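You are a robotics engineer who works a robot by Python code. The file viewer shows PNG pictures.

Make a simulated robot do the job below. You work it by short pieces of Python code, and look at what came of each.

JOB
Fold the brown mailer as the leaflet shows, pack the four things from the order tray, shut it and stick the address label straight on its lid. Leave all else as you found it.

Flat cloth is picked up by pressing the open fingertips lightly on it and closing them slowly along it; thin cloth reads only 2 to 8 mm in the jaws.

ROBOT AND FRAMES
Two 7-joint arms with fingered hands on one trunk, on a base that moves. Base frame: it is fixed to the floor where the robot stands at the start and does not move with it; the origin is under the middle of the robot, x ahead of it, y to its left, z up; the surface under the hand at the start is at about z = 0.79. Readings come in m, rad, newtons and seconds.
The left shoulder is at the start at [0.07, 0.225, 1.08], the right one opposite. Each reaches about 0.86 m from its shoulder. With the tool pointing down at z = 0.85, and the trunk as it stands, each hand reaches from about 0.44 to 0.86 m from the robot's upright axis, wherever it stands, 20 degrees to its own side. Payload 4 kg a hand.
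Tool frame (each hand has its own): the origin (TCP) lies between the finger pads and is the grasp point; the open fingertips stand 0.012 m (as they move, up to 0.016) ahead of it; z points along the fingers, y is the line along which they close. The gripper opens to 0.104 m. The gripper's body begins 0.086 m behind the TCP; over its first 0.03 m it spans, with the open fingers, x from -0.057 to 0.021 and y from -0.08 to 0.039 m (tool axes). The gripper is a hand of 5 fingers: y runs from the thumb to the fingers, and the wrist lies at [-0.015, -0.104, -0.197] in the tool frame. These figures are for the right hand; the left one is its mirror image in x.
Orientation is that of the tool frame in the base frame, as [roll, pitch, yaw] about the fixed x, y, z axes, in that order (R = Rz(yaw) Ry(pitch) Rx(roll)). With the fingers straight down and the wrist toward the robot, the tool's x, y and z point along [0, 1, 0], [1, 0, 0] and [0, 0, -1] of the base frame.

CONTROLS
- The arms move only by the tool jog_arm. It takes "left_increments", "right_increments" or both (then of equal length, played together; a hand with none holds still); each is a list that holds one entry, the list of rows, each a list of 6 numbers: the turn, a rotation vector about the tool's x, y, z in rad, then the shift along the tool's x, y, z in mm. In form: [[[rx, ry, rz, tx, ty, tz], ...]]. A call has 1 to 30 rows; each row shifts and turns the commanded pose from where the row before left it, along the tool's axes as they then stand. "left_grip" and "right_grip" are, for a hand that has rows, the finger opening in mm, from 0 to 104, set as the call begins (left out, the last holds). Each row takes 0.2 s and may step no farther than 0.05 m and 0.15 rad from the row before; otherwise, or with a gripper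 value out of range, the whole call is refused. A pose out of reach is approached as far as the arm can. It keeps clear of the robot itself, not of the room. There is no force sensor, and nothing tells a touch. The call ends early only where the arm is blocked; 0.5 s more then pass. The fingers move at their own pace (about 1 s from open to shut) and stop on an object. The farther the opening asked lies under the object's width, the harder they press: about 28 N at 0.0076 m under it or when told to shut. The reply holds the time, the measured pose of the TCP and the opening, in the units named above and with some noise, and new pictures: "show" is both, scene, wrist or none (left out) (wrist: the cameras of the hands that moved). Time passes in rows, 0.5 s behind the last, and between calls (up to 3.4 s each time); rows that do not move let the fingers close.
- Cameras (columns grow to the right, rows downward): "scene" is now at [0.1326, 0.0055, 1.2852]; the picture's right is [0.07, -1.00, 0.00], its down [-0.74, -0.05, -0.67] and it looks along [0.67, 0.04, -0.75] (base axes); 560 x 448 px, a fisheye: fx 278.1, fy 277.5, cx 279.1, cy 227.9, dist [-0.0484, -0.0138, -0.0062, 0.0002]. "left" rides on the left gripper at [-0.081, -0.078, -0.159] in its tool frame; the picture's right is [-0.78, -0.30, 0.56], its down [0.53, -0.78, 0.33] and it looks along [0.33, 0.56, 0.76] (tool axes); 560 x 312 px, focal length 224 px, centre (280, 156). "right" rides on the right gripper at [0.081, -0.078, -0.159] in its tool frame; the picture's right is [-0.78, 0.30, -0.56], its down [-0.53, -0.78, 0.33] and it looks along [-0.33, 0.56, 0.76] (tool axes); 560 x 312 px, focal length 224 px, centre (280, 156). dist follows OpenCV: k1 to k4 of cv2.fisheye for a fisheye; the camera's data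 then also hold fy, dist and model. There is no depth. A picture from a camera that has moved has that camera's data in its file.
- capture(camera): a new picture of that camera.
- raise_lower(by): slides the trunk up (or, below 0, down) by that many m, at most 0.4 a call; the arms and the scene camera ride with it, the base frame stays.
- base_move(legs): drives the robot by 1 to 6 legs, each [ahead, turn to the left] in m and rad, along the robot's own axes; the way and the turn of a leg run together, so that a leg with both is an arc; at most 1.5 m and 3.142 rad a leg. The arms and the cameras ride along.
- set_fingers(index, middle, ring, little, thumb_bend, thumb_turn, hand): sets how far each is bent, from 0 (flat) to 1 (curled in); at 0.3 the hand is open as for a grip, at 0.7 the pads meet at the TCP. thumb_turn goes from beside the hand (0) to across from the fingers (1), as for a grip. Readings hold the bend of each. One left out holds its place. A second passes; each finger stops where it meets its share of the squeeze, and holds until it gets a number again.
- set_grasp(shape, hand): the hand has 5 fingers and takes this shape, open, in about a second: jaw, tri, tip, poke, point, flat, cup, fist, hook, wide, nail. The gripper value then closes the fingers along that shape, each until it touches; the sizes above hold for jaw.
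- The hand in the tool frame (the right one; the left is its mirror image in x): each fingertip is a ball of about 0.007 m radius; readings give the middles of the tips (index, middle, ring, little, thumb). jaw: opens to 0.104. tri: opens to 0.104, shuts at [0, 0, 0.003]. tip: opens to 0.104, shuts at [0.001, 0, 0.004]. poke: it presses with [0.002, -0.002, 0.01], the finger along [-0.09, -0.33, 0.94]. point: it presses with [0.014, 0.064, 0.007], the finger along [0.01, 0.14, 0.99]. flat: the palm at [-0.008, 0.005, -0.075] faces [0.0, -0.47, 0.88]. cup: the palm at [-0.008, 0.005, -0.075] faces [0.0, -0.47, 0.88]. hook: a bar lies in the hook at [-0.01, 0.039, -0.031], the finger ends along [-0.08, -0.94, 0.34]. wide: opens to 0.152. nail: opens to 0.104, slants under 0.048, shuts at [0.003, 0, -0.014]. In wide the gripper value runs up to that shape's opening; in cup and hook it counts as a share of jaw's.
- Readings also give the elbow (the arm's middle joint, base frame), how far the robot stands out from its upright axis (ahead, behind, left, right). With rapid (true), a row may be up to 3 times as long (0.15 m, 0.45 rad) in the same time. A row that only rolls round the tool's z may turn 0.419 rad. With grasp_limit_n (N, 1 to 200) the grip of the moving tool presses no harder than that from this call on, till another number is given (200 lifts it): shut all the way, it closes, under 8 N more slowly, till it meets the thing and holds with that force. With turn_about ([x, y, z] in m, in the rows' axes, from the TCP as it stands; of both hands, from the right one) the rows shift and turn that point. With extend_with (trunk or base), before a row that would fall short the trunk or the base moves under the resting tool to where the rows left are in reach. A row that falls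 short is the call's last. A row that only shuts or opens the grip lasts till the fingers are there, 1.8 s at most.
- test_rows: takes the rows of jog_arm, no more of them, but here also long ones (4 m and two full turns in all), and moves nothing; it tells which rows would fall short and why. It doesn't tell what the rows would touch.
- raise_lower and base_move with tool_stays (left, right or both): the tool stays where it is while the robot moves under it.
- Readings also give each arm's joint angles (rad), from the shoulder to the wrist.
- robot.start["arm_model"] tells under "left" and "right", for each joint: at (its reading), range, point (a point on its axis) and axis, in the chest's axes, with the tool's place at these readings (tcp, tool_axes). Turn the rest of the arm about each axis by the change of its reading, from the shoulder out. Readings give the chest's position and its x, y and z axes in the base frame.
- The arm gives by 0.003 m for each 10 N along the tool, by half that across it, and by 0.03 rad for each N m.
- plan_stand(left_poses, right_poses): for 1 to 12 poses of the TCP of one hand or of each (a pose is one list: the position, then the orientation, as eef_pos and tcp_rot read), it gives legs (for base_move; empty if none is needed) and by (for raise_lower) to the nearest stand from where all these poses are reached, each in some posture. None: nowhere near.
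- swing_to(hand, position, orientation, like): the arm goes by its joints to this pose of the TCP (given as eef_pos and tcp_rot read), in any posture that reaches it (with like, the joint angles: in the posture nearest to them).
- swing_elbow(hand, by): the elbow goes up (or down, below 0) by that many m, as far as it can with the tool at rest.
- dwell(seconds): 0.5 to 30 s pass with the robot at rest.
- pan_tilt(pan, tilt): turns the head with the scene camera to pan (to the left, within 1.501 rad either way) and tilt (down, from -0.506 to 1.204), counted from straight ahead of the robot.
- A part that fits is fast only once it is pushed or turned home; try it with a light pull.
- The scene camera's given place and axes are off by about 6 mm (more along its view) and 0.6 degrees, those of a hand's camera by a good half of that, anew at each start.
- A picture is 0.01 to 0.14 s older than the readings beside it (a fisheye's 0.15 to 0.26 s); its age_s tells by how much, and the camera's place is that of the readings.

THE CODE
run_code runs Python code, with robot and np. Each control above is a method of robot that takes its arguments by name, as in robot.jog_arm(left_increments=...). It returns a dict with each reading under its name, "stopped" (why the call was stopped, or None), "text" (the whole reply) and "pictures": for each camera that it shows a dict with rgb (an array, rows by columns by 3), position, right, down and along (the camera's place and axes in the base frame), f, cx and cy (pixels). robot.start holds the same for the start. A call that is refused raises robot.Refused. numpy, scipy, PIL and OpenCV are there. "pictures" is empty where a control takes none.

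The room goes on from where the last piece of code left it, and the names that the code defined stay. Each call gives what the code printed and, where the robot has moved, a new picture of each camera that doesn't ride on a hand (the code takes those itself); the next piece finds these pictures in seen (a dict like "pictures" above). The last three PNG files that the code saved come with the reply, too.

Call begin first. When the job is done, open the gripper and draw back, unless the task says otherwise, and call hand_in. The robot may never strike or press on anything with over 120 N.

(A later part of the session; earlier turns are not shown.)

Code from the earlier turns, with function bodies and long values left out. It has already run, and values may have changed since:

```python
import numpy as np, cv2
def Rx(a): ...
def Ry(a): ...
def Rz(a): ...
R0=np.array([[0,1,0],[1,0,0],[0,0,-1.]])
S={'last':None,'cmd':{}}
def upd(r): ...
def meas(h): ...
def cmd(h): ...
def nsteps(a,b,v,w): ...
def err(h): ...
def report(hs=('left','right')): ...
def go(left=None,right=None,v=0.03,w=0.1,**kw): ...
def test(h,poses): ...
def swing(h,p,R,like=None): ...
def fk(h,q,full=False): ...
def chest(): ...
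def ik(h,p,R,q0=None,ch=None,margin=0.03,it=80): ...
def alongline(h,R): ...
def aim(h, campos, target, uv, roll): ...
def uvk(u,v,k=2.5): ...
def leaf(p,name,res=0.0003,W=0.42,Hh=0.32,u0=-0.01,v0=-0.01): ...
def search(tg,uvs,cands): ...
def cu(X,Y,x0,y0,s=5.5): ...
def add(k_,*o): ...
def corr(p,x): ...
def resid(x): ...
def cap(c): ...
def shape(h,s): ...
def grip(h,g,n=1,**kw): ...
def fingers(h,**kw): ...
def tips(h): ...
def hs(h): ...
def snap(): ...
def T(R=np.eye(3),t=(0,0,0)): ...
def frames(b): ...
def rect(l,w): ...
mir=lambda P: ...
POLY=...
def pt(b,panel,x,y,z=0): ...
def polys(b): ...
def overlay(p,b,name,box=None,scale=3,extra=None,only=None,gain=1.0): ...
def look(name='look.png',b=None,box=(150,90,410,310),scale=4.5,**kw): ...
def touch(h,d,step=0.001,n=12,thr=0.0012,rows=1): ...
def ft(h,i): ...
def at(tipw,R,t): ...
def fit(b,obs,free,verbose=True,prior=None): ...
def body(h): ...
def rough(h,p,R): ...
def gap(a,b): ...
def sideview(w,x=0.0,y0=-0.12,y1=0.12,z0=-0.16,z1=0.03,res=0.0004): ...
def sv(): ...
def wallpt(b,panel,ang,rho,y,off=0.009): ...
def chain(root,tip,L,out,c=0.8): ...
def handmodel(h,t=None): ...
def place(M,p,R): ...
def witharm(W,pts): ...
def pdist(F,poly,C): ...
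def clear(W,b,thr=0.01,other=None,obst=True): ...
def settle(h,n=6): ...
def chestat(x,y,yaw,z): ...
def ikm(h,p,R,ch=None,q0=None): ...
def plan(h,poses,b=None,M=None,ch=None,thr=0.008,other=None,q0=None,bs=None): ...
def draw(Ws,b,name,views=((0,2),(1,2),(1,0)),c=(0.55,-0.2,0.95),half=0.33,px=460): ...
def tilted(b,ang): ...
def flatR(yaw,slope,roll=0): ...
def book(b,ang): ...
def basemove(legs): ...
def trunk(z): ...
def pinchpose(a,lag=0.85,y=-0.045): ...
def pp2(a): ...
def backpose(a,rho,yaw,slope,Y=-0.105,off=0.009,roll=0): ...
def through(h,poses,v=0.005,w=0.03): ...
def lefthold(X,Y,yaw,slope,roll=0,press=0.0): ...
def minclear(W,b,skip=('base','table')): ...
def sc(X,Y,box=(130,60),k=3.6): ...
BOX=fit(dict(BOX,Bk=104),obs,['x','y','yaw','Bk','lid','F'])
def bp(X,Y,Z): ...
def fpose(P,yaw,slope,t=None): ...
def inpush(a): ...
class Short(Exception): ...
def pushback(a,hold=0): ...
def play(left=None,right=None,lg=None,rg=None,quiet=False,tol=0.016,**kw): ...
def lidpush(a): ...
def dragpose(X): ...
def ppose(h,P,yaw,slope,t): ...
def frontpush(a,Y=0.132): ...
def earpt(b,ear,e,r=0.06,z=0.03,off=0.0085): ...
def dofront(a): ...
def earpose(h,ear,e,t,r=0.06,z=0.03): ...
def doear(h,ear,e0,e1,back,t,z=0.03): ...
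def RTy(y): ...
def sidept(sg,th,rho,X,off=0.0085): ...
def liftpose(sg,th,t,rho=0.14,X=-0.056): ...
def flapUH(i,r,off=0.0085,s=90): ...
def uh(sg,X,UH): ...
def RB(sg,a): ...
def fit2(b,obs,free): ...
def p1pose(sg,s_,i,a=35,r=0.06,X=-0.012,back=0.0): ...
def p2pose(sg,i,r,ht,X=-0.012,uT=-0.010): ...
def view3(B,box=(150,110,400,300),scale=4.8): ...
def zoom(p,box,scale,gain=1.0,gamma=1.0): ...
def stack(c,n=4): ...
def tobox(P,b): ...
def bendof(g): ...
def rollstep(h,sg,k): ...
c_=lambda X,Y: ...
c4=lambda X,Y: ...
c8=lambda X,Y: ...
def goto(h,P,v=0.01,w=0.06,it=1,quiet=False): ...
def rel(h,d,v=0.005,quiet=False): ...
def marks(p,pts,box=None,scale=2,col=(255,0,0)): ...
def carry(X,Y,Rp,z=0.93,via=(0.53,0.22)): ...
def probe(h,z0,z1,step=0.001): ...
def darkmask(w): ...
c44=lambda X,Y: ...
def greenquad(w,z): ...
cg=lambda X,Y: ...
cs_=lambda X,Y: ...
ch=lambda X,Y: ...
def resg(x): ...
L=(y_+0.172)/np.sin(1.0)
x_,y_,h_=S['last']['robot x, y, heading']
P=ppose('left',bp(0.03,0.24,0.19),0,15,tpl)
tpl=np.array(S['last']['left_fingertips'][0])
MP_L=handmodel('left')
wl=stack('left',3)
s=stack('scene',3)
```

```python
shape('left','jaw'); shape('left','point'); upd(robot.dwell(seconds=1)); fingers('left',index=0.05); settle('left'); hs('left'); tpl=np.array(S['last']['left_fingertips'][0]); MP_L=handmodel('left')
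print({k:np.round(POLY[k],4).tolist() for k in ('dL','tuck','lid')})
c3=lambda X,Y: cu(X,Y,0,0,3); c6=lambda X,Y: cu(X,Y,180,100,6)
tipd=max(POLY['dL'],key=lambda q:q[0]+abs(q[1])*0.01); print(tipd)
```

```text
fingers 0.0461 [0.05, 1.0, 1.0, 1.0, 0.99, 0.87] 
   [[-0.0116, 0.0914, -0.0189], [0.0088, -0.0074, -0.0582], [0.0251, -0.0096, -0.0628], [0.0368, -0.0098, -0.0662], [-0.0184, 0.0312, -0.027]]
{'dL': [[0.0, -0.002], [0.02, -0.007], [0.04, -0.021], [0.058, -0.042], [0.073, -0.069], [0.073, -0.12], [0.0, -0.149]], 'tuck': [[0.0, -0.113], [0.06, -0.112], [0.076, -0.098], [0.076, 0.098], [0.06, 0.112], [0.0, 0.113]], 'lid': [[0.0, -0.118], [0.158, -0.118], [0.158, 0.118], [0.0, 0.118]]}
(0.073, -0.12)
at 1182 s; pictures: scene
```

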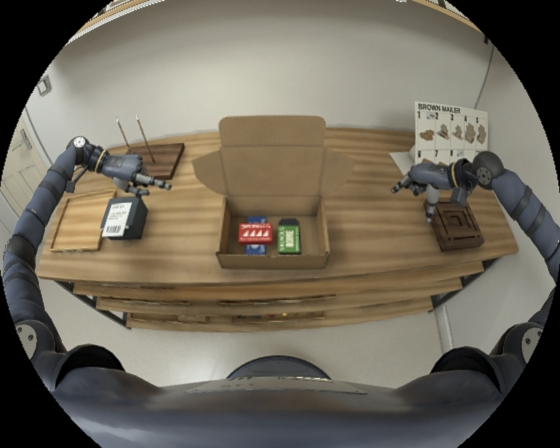

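```python
obs=[(wl,'dL',0.073,0.12,*c3(600,335)),(wl,'dL',0.0,0.149,*c3(566,218)),(wl,'dR',0.073,0.12,*c3(650,78)),(wl,'tuck',0.072,0.106,*c3(388,57)),(wl,'F',0.083,0.1255,*c3(937,72)),(wl,'F',0.083,0.1255,*c3(1058,207)),(wl,'sL',0.0,0.082,*c3(1111,317)),(wl,'sL',0.0,0.082,*c3(886,466)),
(s,'dL',0.073,0.12,*c6(72,368)),(s,'dR',0.073,0.12,*c6(1050,360)),(s,'tuck',0.076,0.0,*c6(558,95)),(s,'lid',0.158,0.0,*c6(560,277)),(s,'F',0.083,0.1255,*c6(224,930)),(s,'F',0.083,0.1255,*c6(895,930)),(s,'F',0.0,0.1255,*c6(262,1016)),(s,'F',0.0,0.1255,*c6(862,1016)),(s,'Bk',0.083,0.0,*c6(565,576))]
B=fit2(BOX,obs,['x','y','yaw','F','Bk','lid','tuck']); BOX.update(B)
def tuckpose(t,lag,Y=0.02,r=0.058,b=None):
    b=dict(b or BOX,tuck=t); p=pt(b,'tuck',r,0,0); p=p+Rz(b['yaw'])@np.array([0,Y,0])
    ang=(b['Bk']-90)+b['lid']+t-lag
    return at(p,Rz(b['yaw'])@Ry(-ang)@R0,np.array([0,0,0.003]))
TS=[(0,-15),(10,-12),(20,-8),(35,-2),(50,4),(65,10),(80,15),(92,19),(102,22)]
ps=[tuckpose(*k) for k in TS]; p0=(ps[0][0]-ps[0][1][:,2]*0.05,ps[0][1])
for P in ps: print(np.round(tobox(P[0],BOX),3),end=' ')
print(); plan('right',[p0]+ps,bs=[BOX]+[dict(BOX,tuck=k[0]) for k in TS],thr=0.004); print(test('right',[(np.array([0.50,-0.40,1.12]),ps[0][1]),p0]+ps))
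```

```text
{'x': 0.5151, 'y': -0.1915, 'yaw': -3.2344, 'F': 87.2467, 'Bk': 86.0121, 'lid': 0.2369, 'tuck': 1.8986} res [2.8 0.2 1.1 2.1 2.2 1.2 0.4 1.  0.3 1.8 1.1 0.3 0.2 0.6 0.6 0.2 0.2]
[0.101 0.02  0.302] [0.091 0.02  0.302] [0.081 0.02  0.3  ] [0.066 0.02  0.294] [0.054 0.02  0.284] [0.045 0.02  0.271] [0.039 0.02  0.257] [0.037 0.02  0.244] [0.038 0.02  0.234] 
0 [ 0.608 -0.177  1.143] ik 0.0 [ 1.5   0.2  -1.21  1.69  0.69 -1.73  1.25] []
1 [ 0.617 -0.177  1.094] ik 0.0 [ 1.42  0.21 -1.28  1.68  0.62 -1.66  1.28] []
2 [ 0.607 -0.177  1.093] ik 0.0 [ 1.41  0.24 -1.33  1.8   0.49 -1.67  1.36] []
3 [ 0.597 -0.176  1.091] ik 0.0 [ 1.4   0.25 -1.39  1.89  0.37 -1.7   1.43] []
4 [ 0.583 -0.175  1.085] ik 0.0 [ 1.37  0.26 -1.49  1.99  0.17 -1.74  1.52] []
5 [ 0.57  -0.175  1.075] ik 0.0 [ 1.35  0.26 -1.62  2.04 -0.05 -1.79  1.61] []
6 [ 0.561 -0.174  1.063] ik 0.0 [ 1.32  0.24 -1.75  2.04 -0.27 -1.84  1.68] []
7 [ 0.555 -0.174  1.048] ik 0.0 [ 1.28  0.21 -1.89  1.99 -0.5  -1.9   1.76] []
8 [ 0.554 -0.174  1.036] ik 0.0 [ 1.25  0.18 -2.    1.9  -0.67 -1.94  1.82] []
9 [ 0.554 -0.174  1.025] ik 0.0 [ 1.22  0.15 -2.07  1.8  -0.79 -1.98  1.87] []
every row is in reach
right fingertips at the last pose, as now bent (base frame): [[0.569, -0.174, 1.076], [0.506, -0.18, 1.033], [0.495, -0.195, 1.033], [0.488, -0.207, 1.032], [0.543, -0.173, 0.972]]
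at 1182 s; pictures: scene
```

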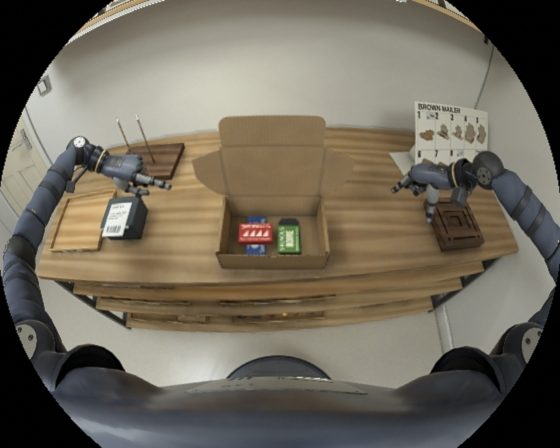

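```python
play(right=through('right',[(np.array([0.48,-0.42,1.10]),ps[0][1]),(np.array([0.53,-0.30,1.16]),ps[0][1])],v=0.025,w=0.08),quiet=True)
shape('right','tri'); grip('right',36,1,grasp_limit_n=200)
goto('right',p0,v=0.015); goto('right',ps[0],v=0.006); hs('right')
w,w2,s=view3(BOX,box=(180,80,370,280),scale=5.5)
```

```text
right at [ 0.6087 -0.1796  1.1409] miss mm [ 1.  -2.9 -1.9]
right at [ 0.6187 -0.1741  1.0945] miss mm [1.2 3.1 0.7]
tri 0.0346 [0.56, 0.56, 0.95, 0.96, 0.57, 1.0] 
   [[0.008, 0.0247, 0.004], [-0.0087, 0.0247, 0.0044], [-0.0251, -0.0067, -0.0552], [-0.0361, -0.0082, -0.0617], [0.0, -0.0254, 0.0034]]
at 1194 s; pictures: scene, w.png, look.png
```

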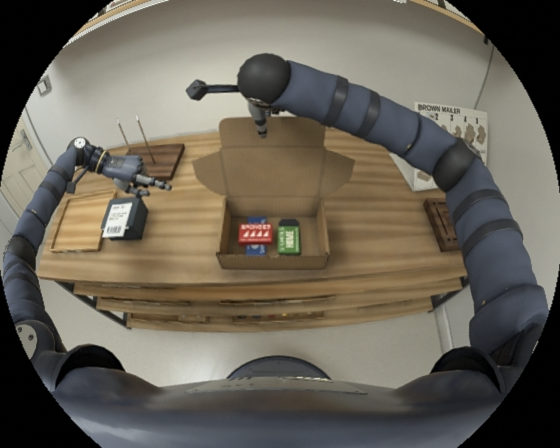

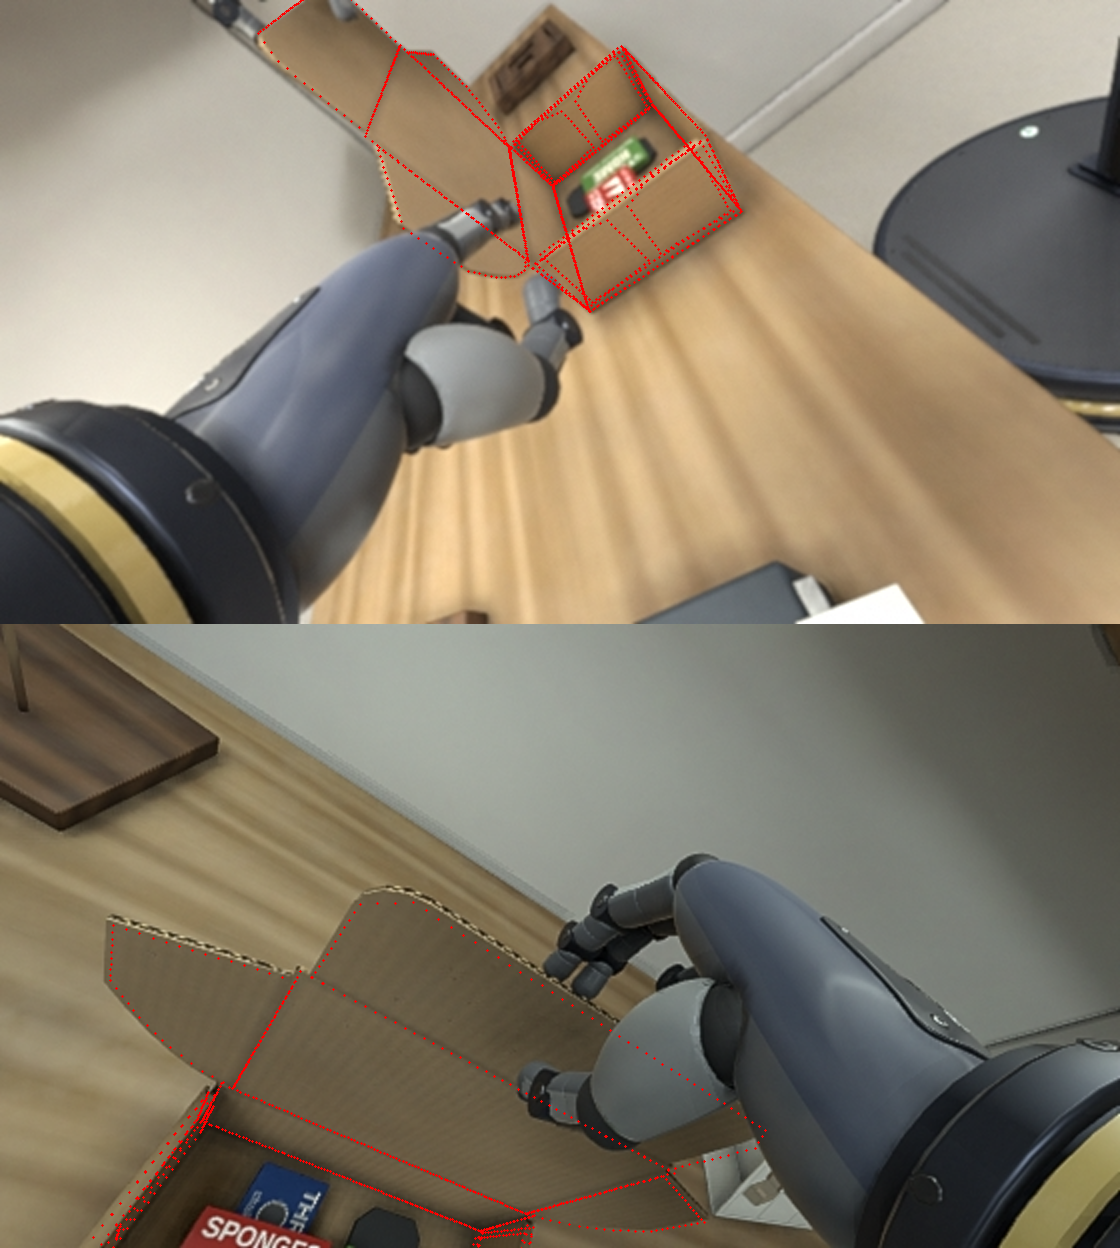

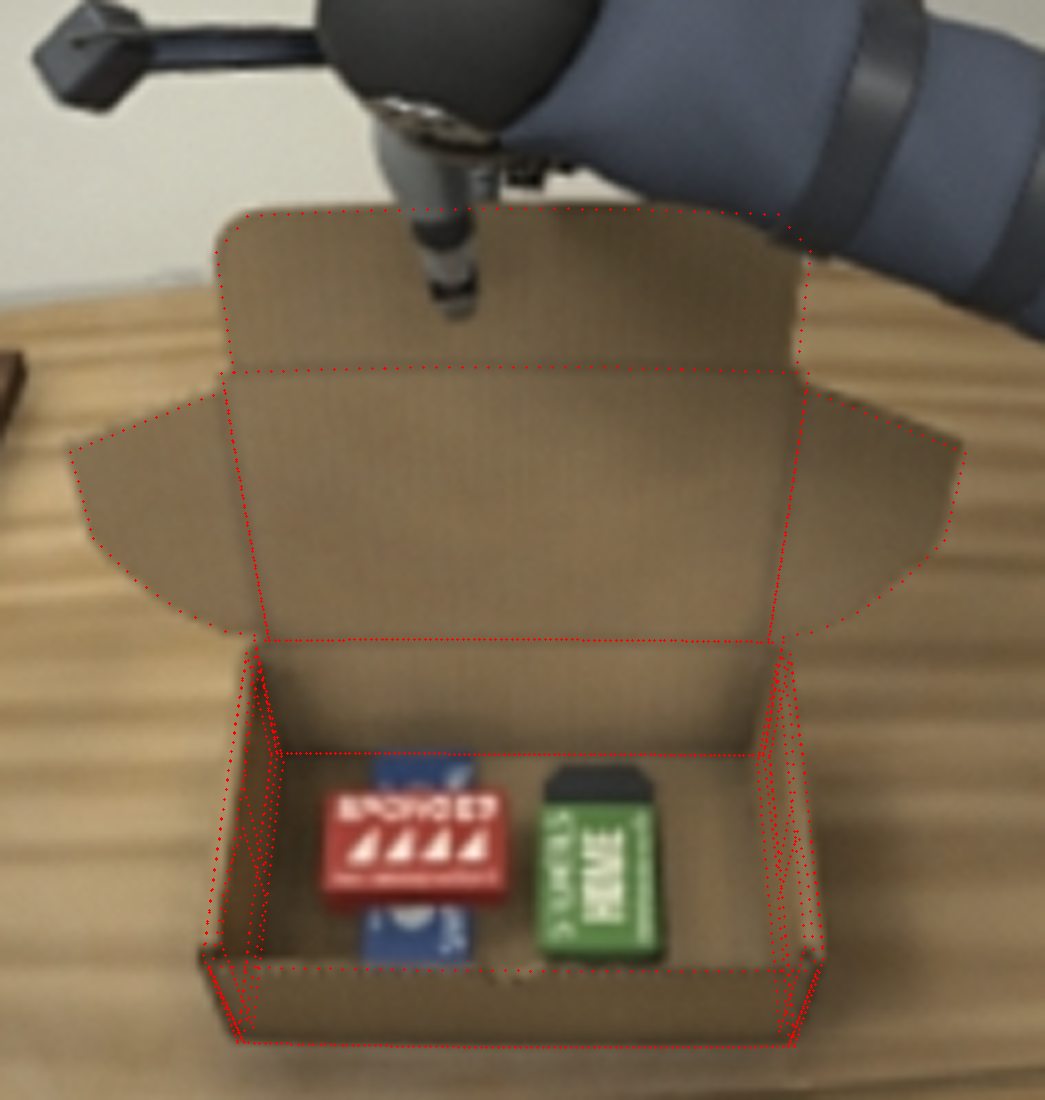

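```python
grip('right',0,1); hs('right')
play(right=through('right',ps[1:5],v=0.004,w=0.035)); hs('right')
w,w2,s=view3(dict(BOX,tuck=50),box=(180,80,370,280),scale=5.5)
```

```text
tri 0.0 [0.69, 0.71, 1.0, 1.0, 0.69, 1.0] 
   [[0.0091, 0.0034, 0.0044], [-0.0088, 0.004, 0.0028], [-0.0244, -0.0072, -0.0631], [-0.0361, -0.0069, -0.0675], [0.0002, -0.0078, 0.0017]]
right p [ 0.5681 -0.1748  1.0852] err mm [-2.3 -0.2  9.9] deg [ 0.2 -0.8  0.1] w 0.0 q [ 1.35  0.26 -1.61  2.05 -0.05 -1.8   1.6 ]
tri 0.0 [0.68, 0.71, 1.0, 1.0, 0.69, 1.0] 
   [[0.0102, 0.0049, 0.0051], [-0.0092, 0.0045, 0.0028], [-0.0249, -0.0037, -0.0655], [-0.0373, -0.0052, -0.0716], [0.0004, -0.0072, 0.0023]]
at 1201 s; pictures: scene, w.png, look.png
```

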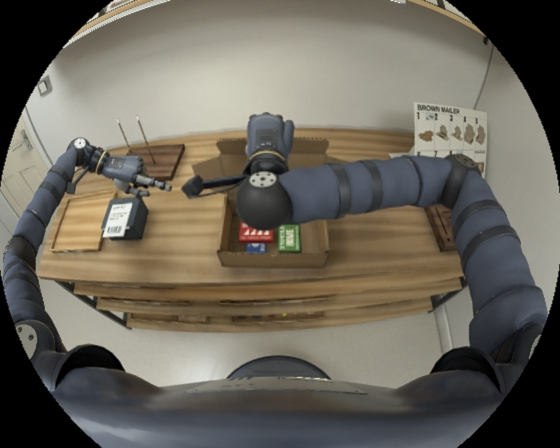

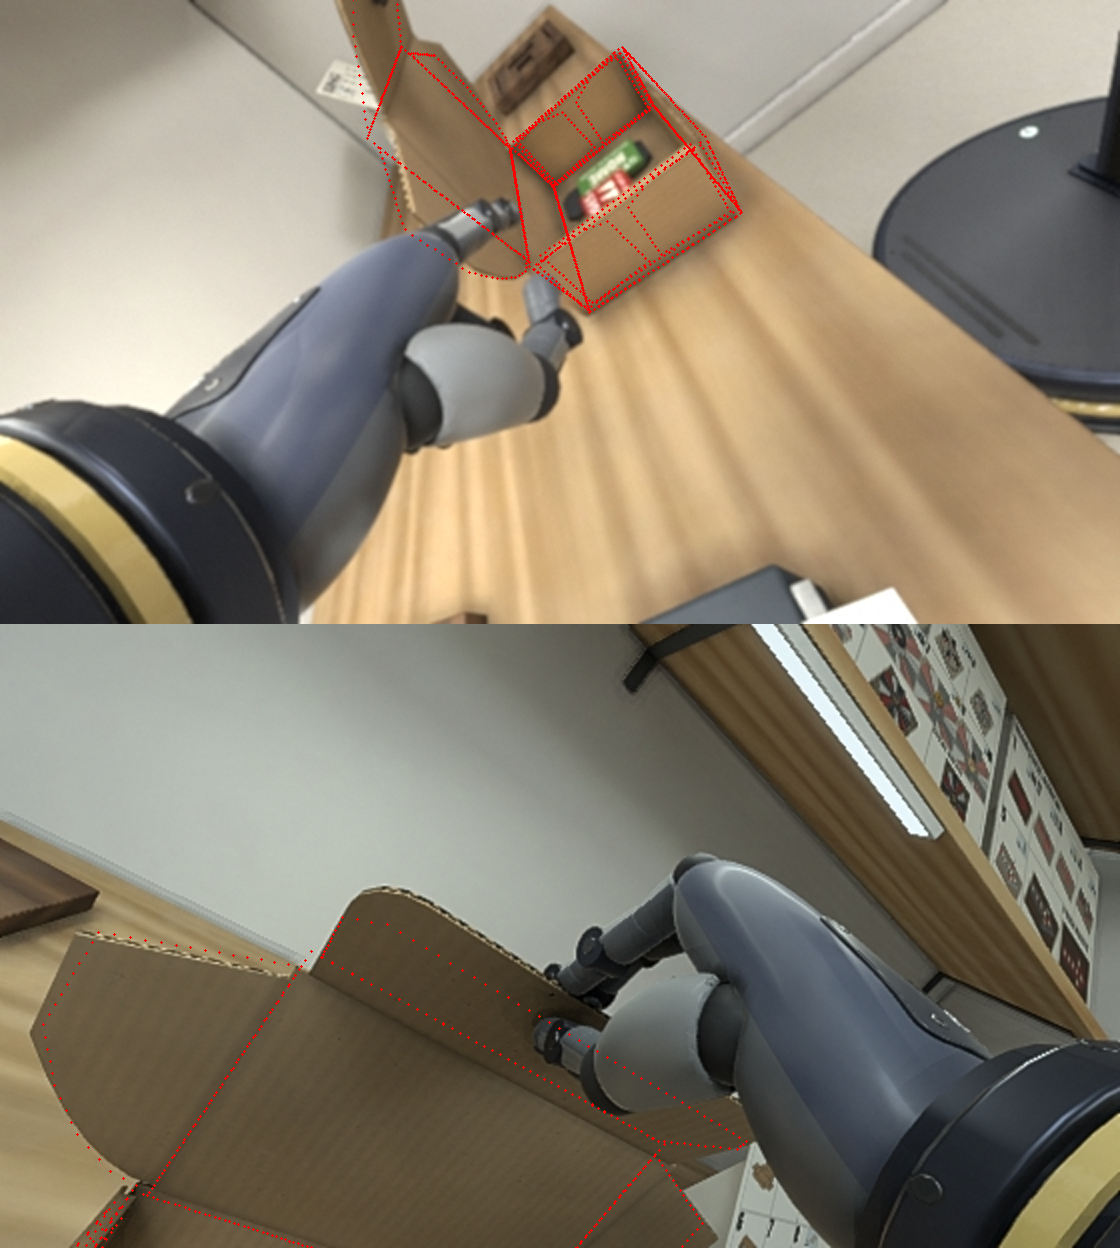

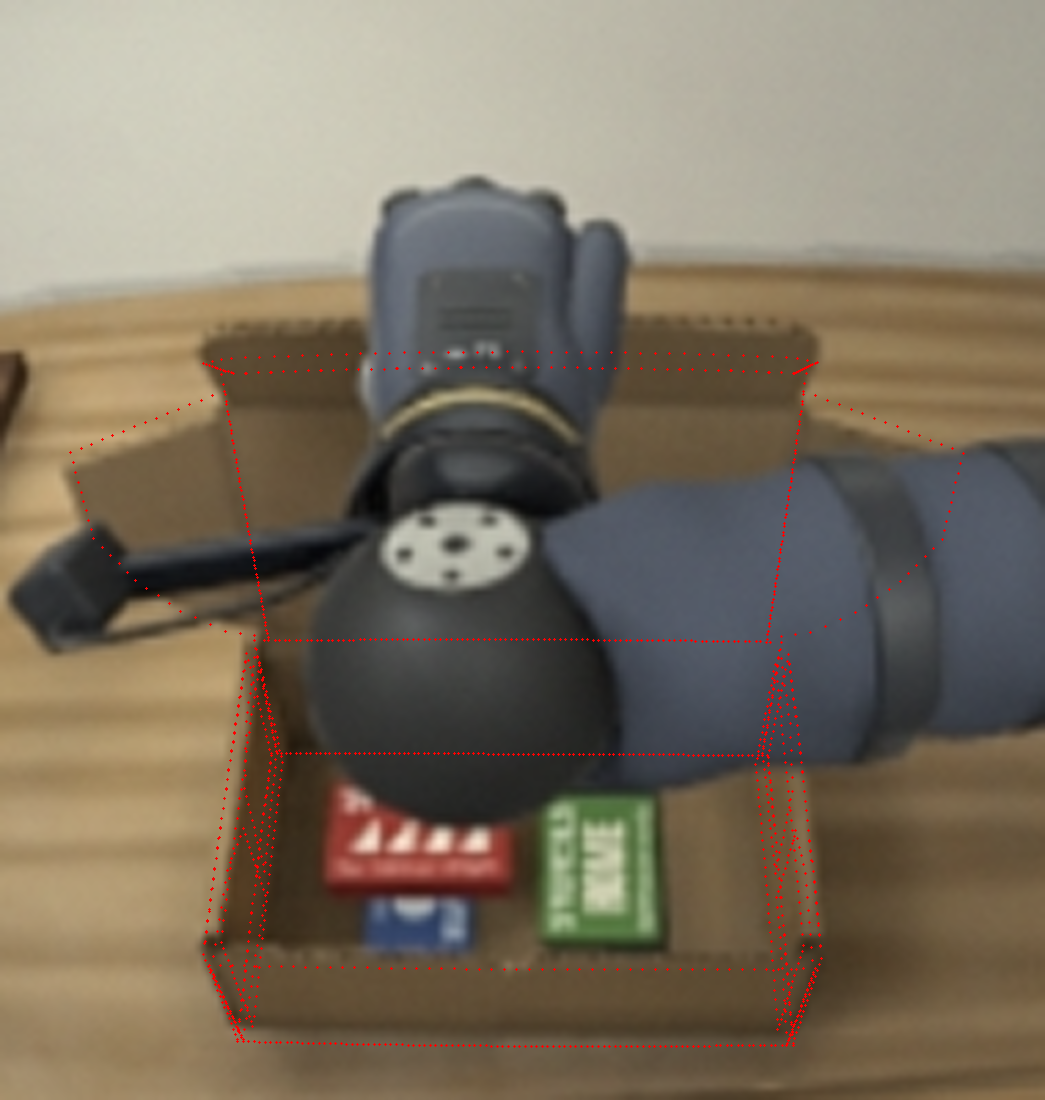

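```python
upd(robot.dwell(seconds=2)); report()
def state(w,s): pass
play(right=through('right',[tuckpose(58,7)],v=0.002,w=0.02)); upd(robot.dwell(seconds=1.5)); report(); print(tobox(meas('right')[0],BOX))
w,w2,s=view3(dict(BOX,tuck=50),box=(180,80,370,280),scale=5.5)
```

```text
left p [0.5685 0.1318 0.943 ] err mm [-3.5  1.9  0.4] deg [-0.1 -0.3  0. ] w 0.0461 q [ 0.99  1.   -0.99  1.18  2.14 -1.46 -1.54]
right p [ 0.5666 -0.174   1.0826] err mm [-3.8  0.6  7.3] deg [ 0.2 -0.8  0.1] w 0.0 q [ 1.35  0.26 -1.61  2.05 -0.05 -1.79  1.6 ]
right p [ 0.5618 -0.1735  1.0779] err mm [-3.3  0.8  9. ] deg [ 0.4 -0.9  0.1] w 0.0 q [ 1.33  0.25 -1.68  2.06 -0.18 -1.82  1.64]
left p [0.5688 0.1302 0.944 ] err mm [-3.2  0.3  1.4] deg [-0.1 -0.3  0. ] w 0.0461 q [ 0.99  1.   -0.99  1.18  2.14 -1.46 -1.54]
right p [ 0.5618 -0.1744  1.0784] err mm [-3.3 -0.1  9.5] deg [ 0.4 -0.9  0.1] w 0.0 q [ 1.33  0.25 -1.68  2.06 -0.19 -1.82  1.64]
[0.0456 0.0197 0.2869]
at 1206 s; pictures: scene, w.png, look.png
```

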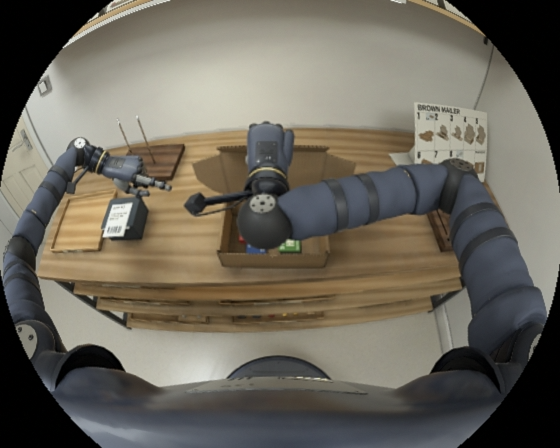

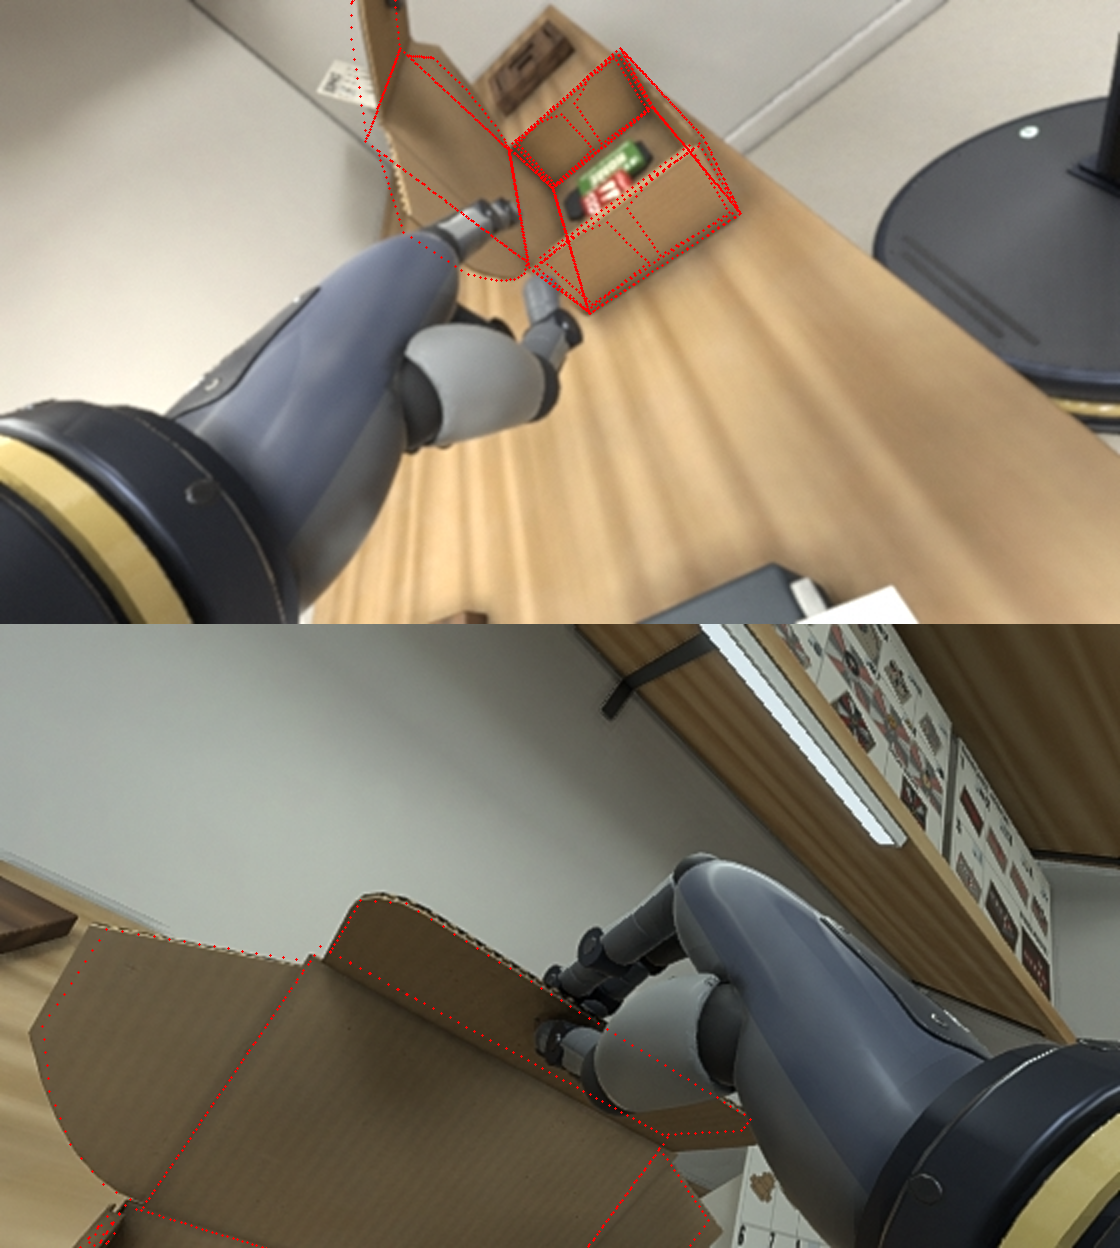

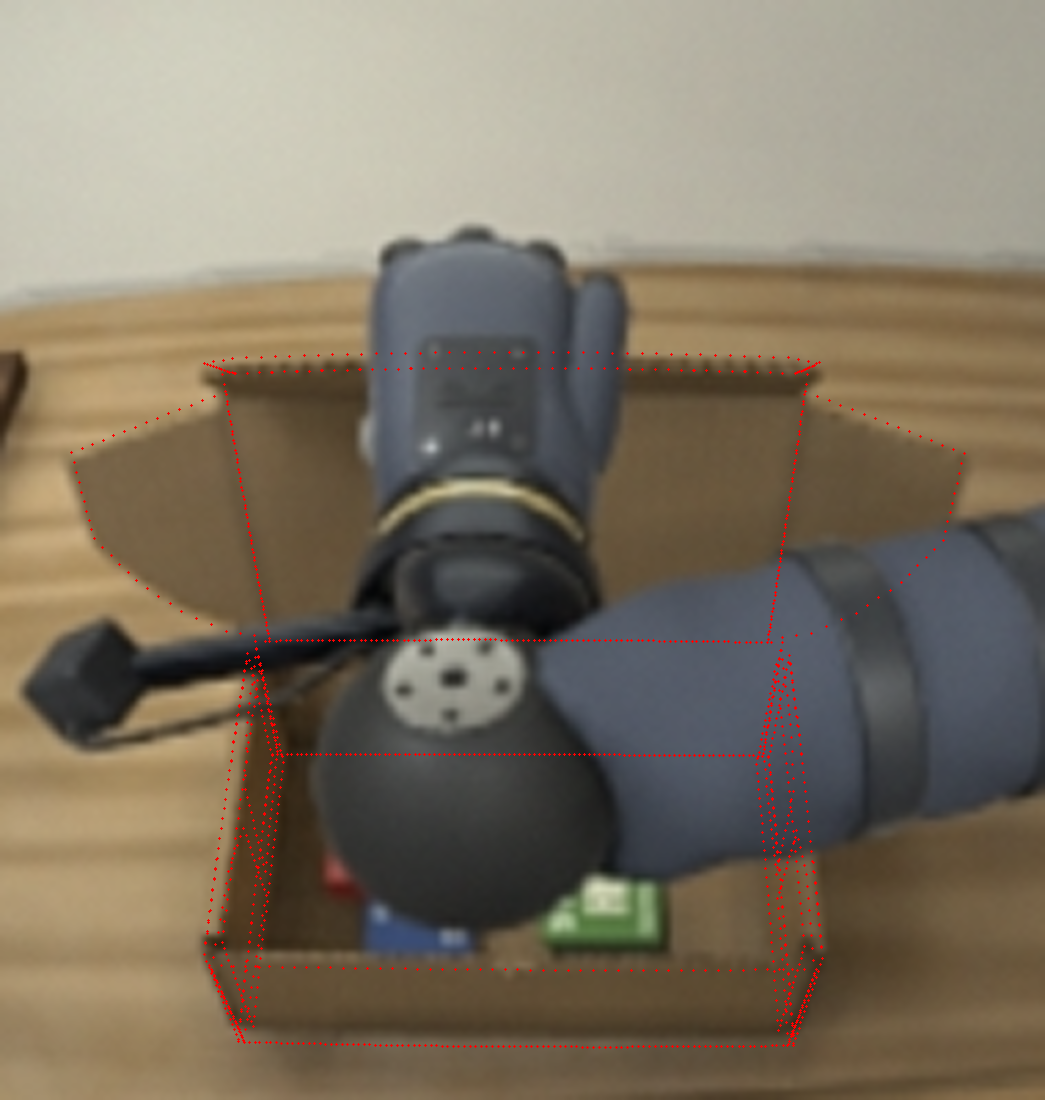

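```python
def tuckstate():
    p,R=meas('right'); q=tobox(p+R@np.array([0,0,0.003]),BOX); H=tobox(pt(BOX,'lid',0,0,0),BOX); d=q[[0,2]]-H[[0,2]]; r=np.linalg.norm(d)
    t=np.degrees(np.arccos((r*r-0.158**2-0.059**2)/(2*0.158*0.059))); a=np.degrees(np.arctan2(-d[0],d[1]))-np.degrees(np.arctan2(0.059*np.sin(np.radians(t)),0.158+0.059*np.cos(np.radians(t))))
    return round(t,1),round(a,1),np.round((p-cmd('right')[0])*1000,1)
for k in ((66,11),(74,15),(82,18),(90,21),(98,24)):
    play(right=through('right',[tuckpose(*k)],v=0.002,w=0.02),quiet=True); st=tuckstate(); print(k,st)
    if np.linalg.norm(st[2])>14: break
w,w2,s=view3(dict(BOX,tuck=st[0],lid=st[1]+90-BOX['Bk']),box=(180,80,370,280),scale=5.5)
```

```text
(66, 11) (np.float64(56.4), np.float64(-1.4), array([-3.6,  0.4,  7.1]))
(74, 15) (np.float64(65.4), np.float64(-1.5), array([-4.7,  1. ,  6.5]))
(82, 18) (np.float64(73.7), np.float64(-2.2), array([-3.6,  0.1,  7. ]))
(90, 21) (np.float64(82.0), np.float64(-2.2), array([-4.4,  0.7,  6.9]))
(98, 24) (np.float64(88.2), np.float64(-2.8), array([-3.7,  0.2,  9.1]))
at 1212 s; pictures: scene, w.png, look.png
```

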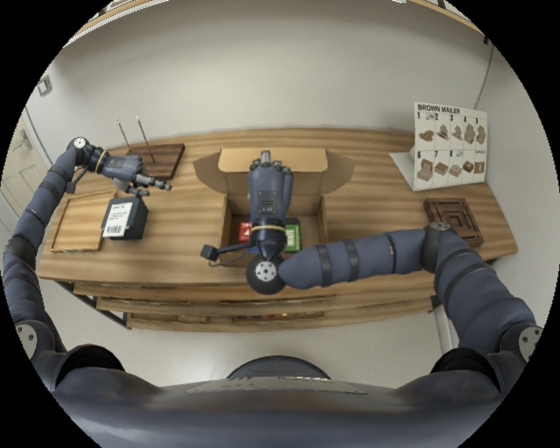

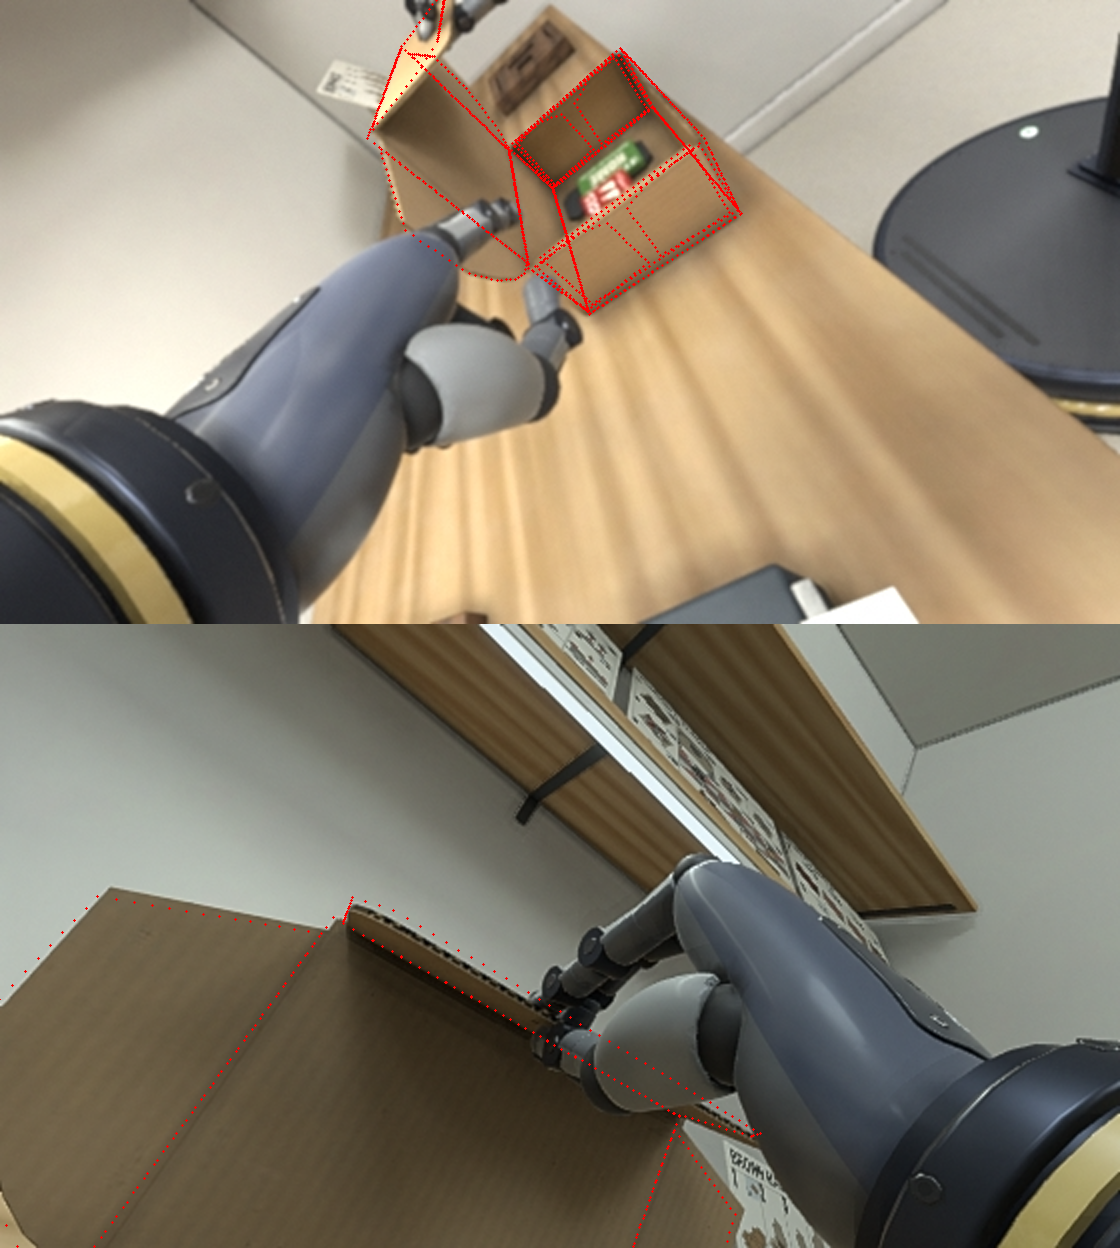

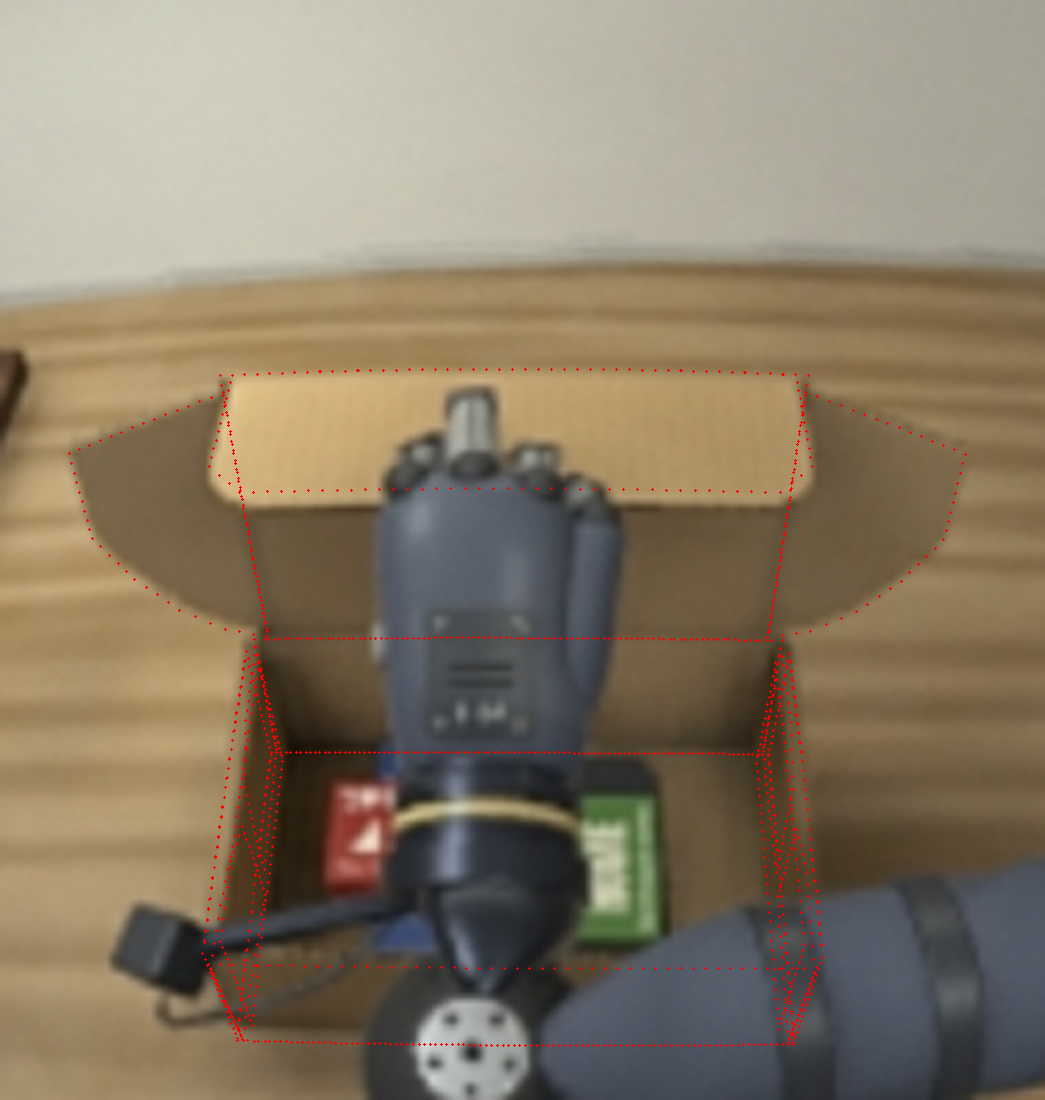

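```python
play(right=through('right',[tuckpose(108,28)],v=0.002,w=0.02),quiet=True); print(tuckstate())
play(right=through('right',[tuckpose(86,14)],v=0.003,w=0.03),quiet=True); st=tuckstate(); print(st); report()
BH=dict(BOX,tuck=st[0],lid=st[1]+90-BOX['Bk'])
def dustpt(b,sg,d,rho=0.054,l=0.105,off=0.0085):
    k='dL' if sg>0 else 'dR'; return pt(dict(b,**{k:d}),k,rho,-sg*l,-off)
def dustpose(h,b,d,t,rho=0.054,l=0.105,slope=15,off=0.0085):
    sg=1 if h=='left' else -1
    return ppose(h,dustpt(b,sg,d,rho,l,off),np.interp(d,[-10,30,60,100],[5,5,0,-8]),slope,t)
print(np.round(tobox(dustpt(BH,1,0),BOX),3),np.round(tobox(dustpt(BH,-1,0),BOX),3))
P0=dustpose('left',BH,-15,tpl)
wayD=[(P0[0]+[-0.02,0.045,0],P0[1]),(P0[0]+[0,0.04,0],P0[1]),P0]
ds=(0,20,40,60,80,100,106)
plan('left',wayD,b=BH,M=MP_L,thr=0.012); plan('left',[dustpose('left',BH,d,tpl) for d in ds],bs=[dict(BH,dL=d) for d in ds],M=MP_L,thr=0.008)
print(test('left',wayD+[dustpose('left',BH,d,tpl) for d in ds]))
w,w2,s=view3(BH,box=(180,80,370,280),scale=5.5)
```

```text
(np.float64(98.5), np.float64(-3.4), array([-3.4,  1.4,  9. ]))
(np.float64(81.3), np.float64(-3.0), array([-2.5, -0.3,  4.2]))
left p [0.5709 0.1316 0.943 ] err mm [-1.1  1.7  0.4] deg [-0.1 -0.2  0.2] w 0.0461 q [ 0.99  1.   -0.99  1.18  2.14 -1.46 -1.54]
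right p [ 0.5516 -0.174   1.0461] err mm [-2.5 -0.3  4.2] deg [ 0.3 -0.4  0.2] w 0.0 q [ 0.95  0.26 -1.66  1.93 -0.92 -1.7   1.56]
[0.102 0.172 0.188] [ 0.102 -0.172  0.188]
0 [0.644 0.097 0.94 ] ik 0.0 [ 1.2   0.64 -1.05  0.63  2.02 -1.65 -1.73] []
1 [0.664 0.092 0.94 ] ik 0.0 [ 1.29  0.49 -1.07  0.32  1.99 -1.72 -1.86] []
2 [0.664 0.052 0.94 ] ik 0.0 [ 1.24  0.52 -1.06  0.54  2.   -1.62 -1.72] []
0 [0.65  0.057 0.941] ik 0.0 [ 1.2   0.6  -1.05  0.69  2.02 -1.59 -1.66] [(-0.0, 'index', 'dL'), (-0.0, 'indextip', 'dL')]
1 [0.631 0.057 0.942] ik 0.0 [ 1.14  0.69 -1.04  0.87  2.03 -1.55 -1.59] [(0.0, 'indextip', 'dL'), (1.9, 'index', 'dL')]
2 [0.611 0.052 0.943] ik 0.0 [ 1.08  0.77 -1.02  1.05  2.05 -1.47 -1.5 ] [(-0.0, 'indextip', 'dL'), (3.4, 'index', 'dL')]
3 [0.591 0.042 0.943] ik 0.0 [ 1.03  0.86 -1.01  1.24  2.05 -1.36 -1.38] [(0.0, 'indextip', 'dL'), (4.5, 'index', 'dL')]
4 [0.575 0.027 0.944] ik 0.0 [ 0.98  0.92 -1.01  1.4   2.04 -1.24 -1.27] [(0.0, 'indextip', 'dL'), (5.1, 'index', 'dL')]
5 [0.565 0.009 0.944] ik 0.0 [ 0.95  0.95 -1.02  1.51  2.   -1.13 -1.15] [(0.0, 'indextip', 'dL'), (5.3, 'index', 'dL')]
6 [0.565 0.003 0.944] ik 0.0 [ 0.96  0.94 -1.02  1.52  1.99 -1.12 -1.13] [(0.0, 'indextip', 'dL'), (5.3, 'index', 'dL')]
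every row is in reach
left fingertips at the last pose, as now bent (base frame): [[0.559, -0.082, 0.983], [0.57, 0.023, 0.999], [0.586, 0.029, 1.003], [0.598, 0.029, 1.006], [0.547, -0.023, 0.977]]
at 1216 s; pictures: scene, w.png, look.png
```

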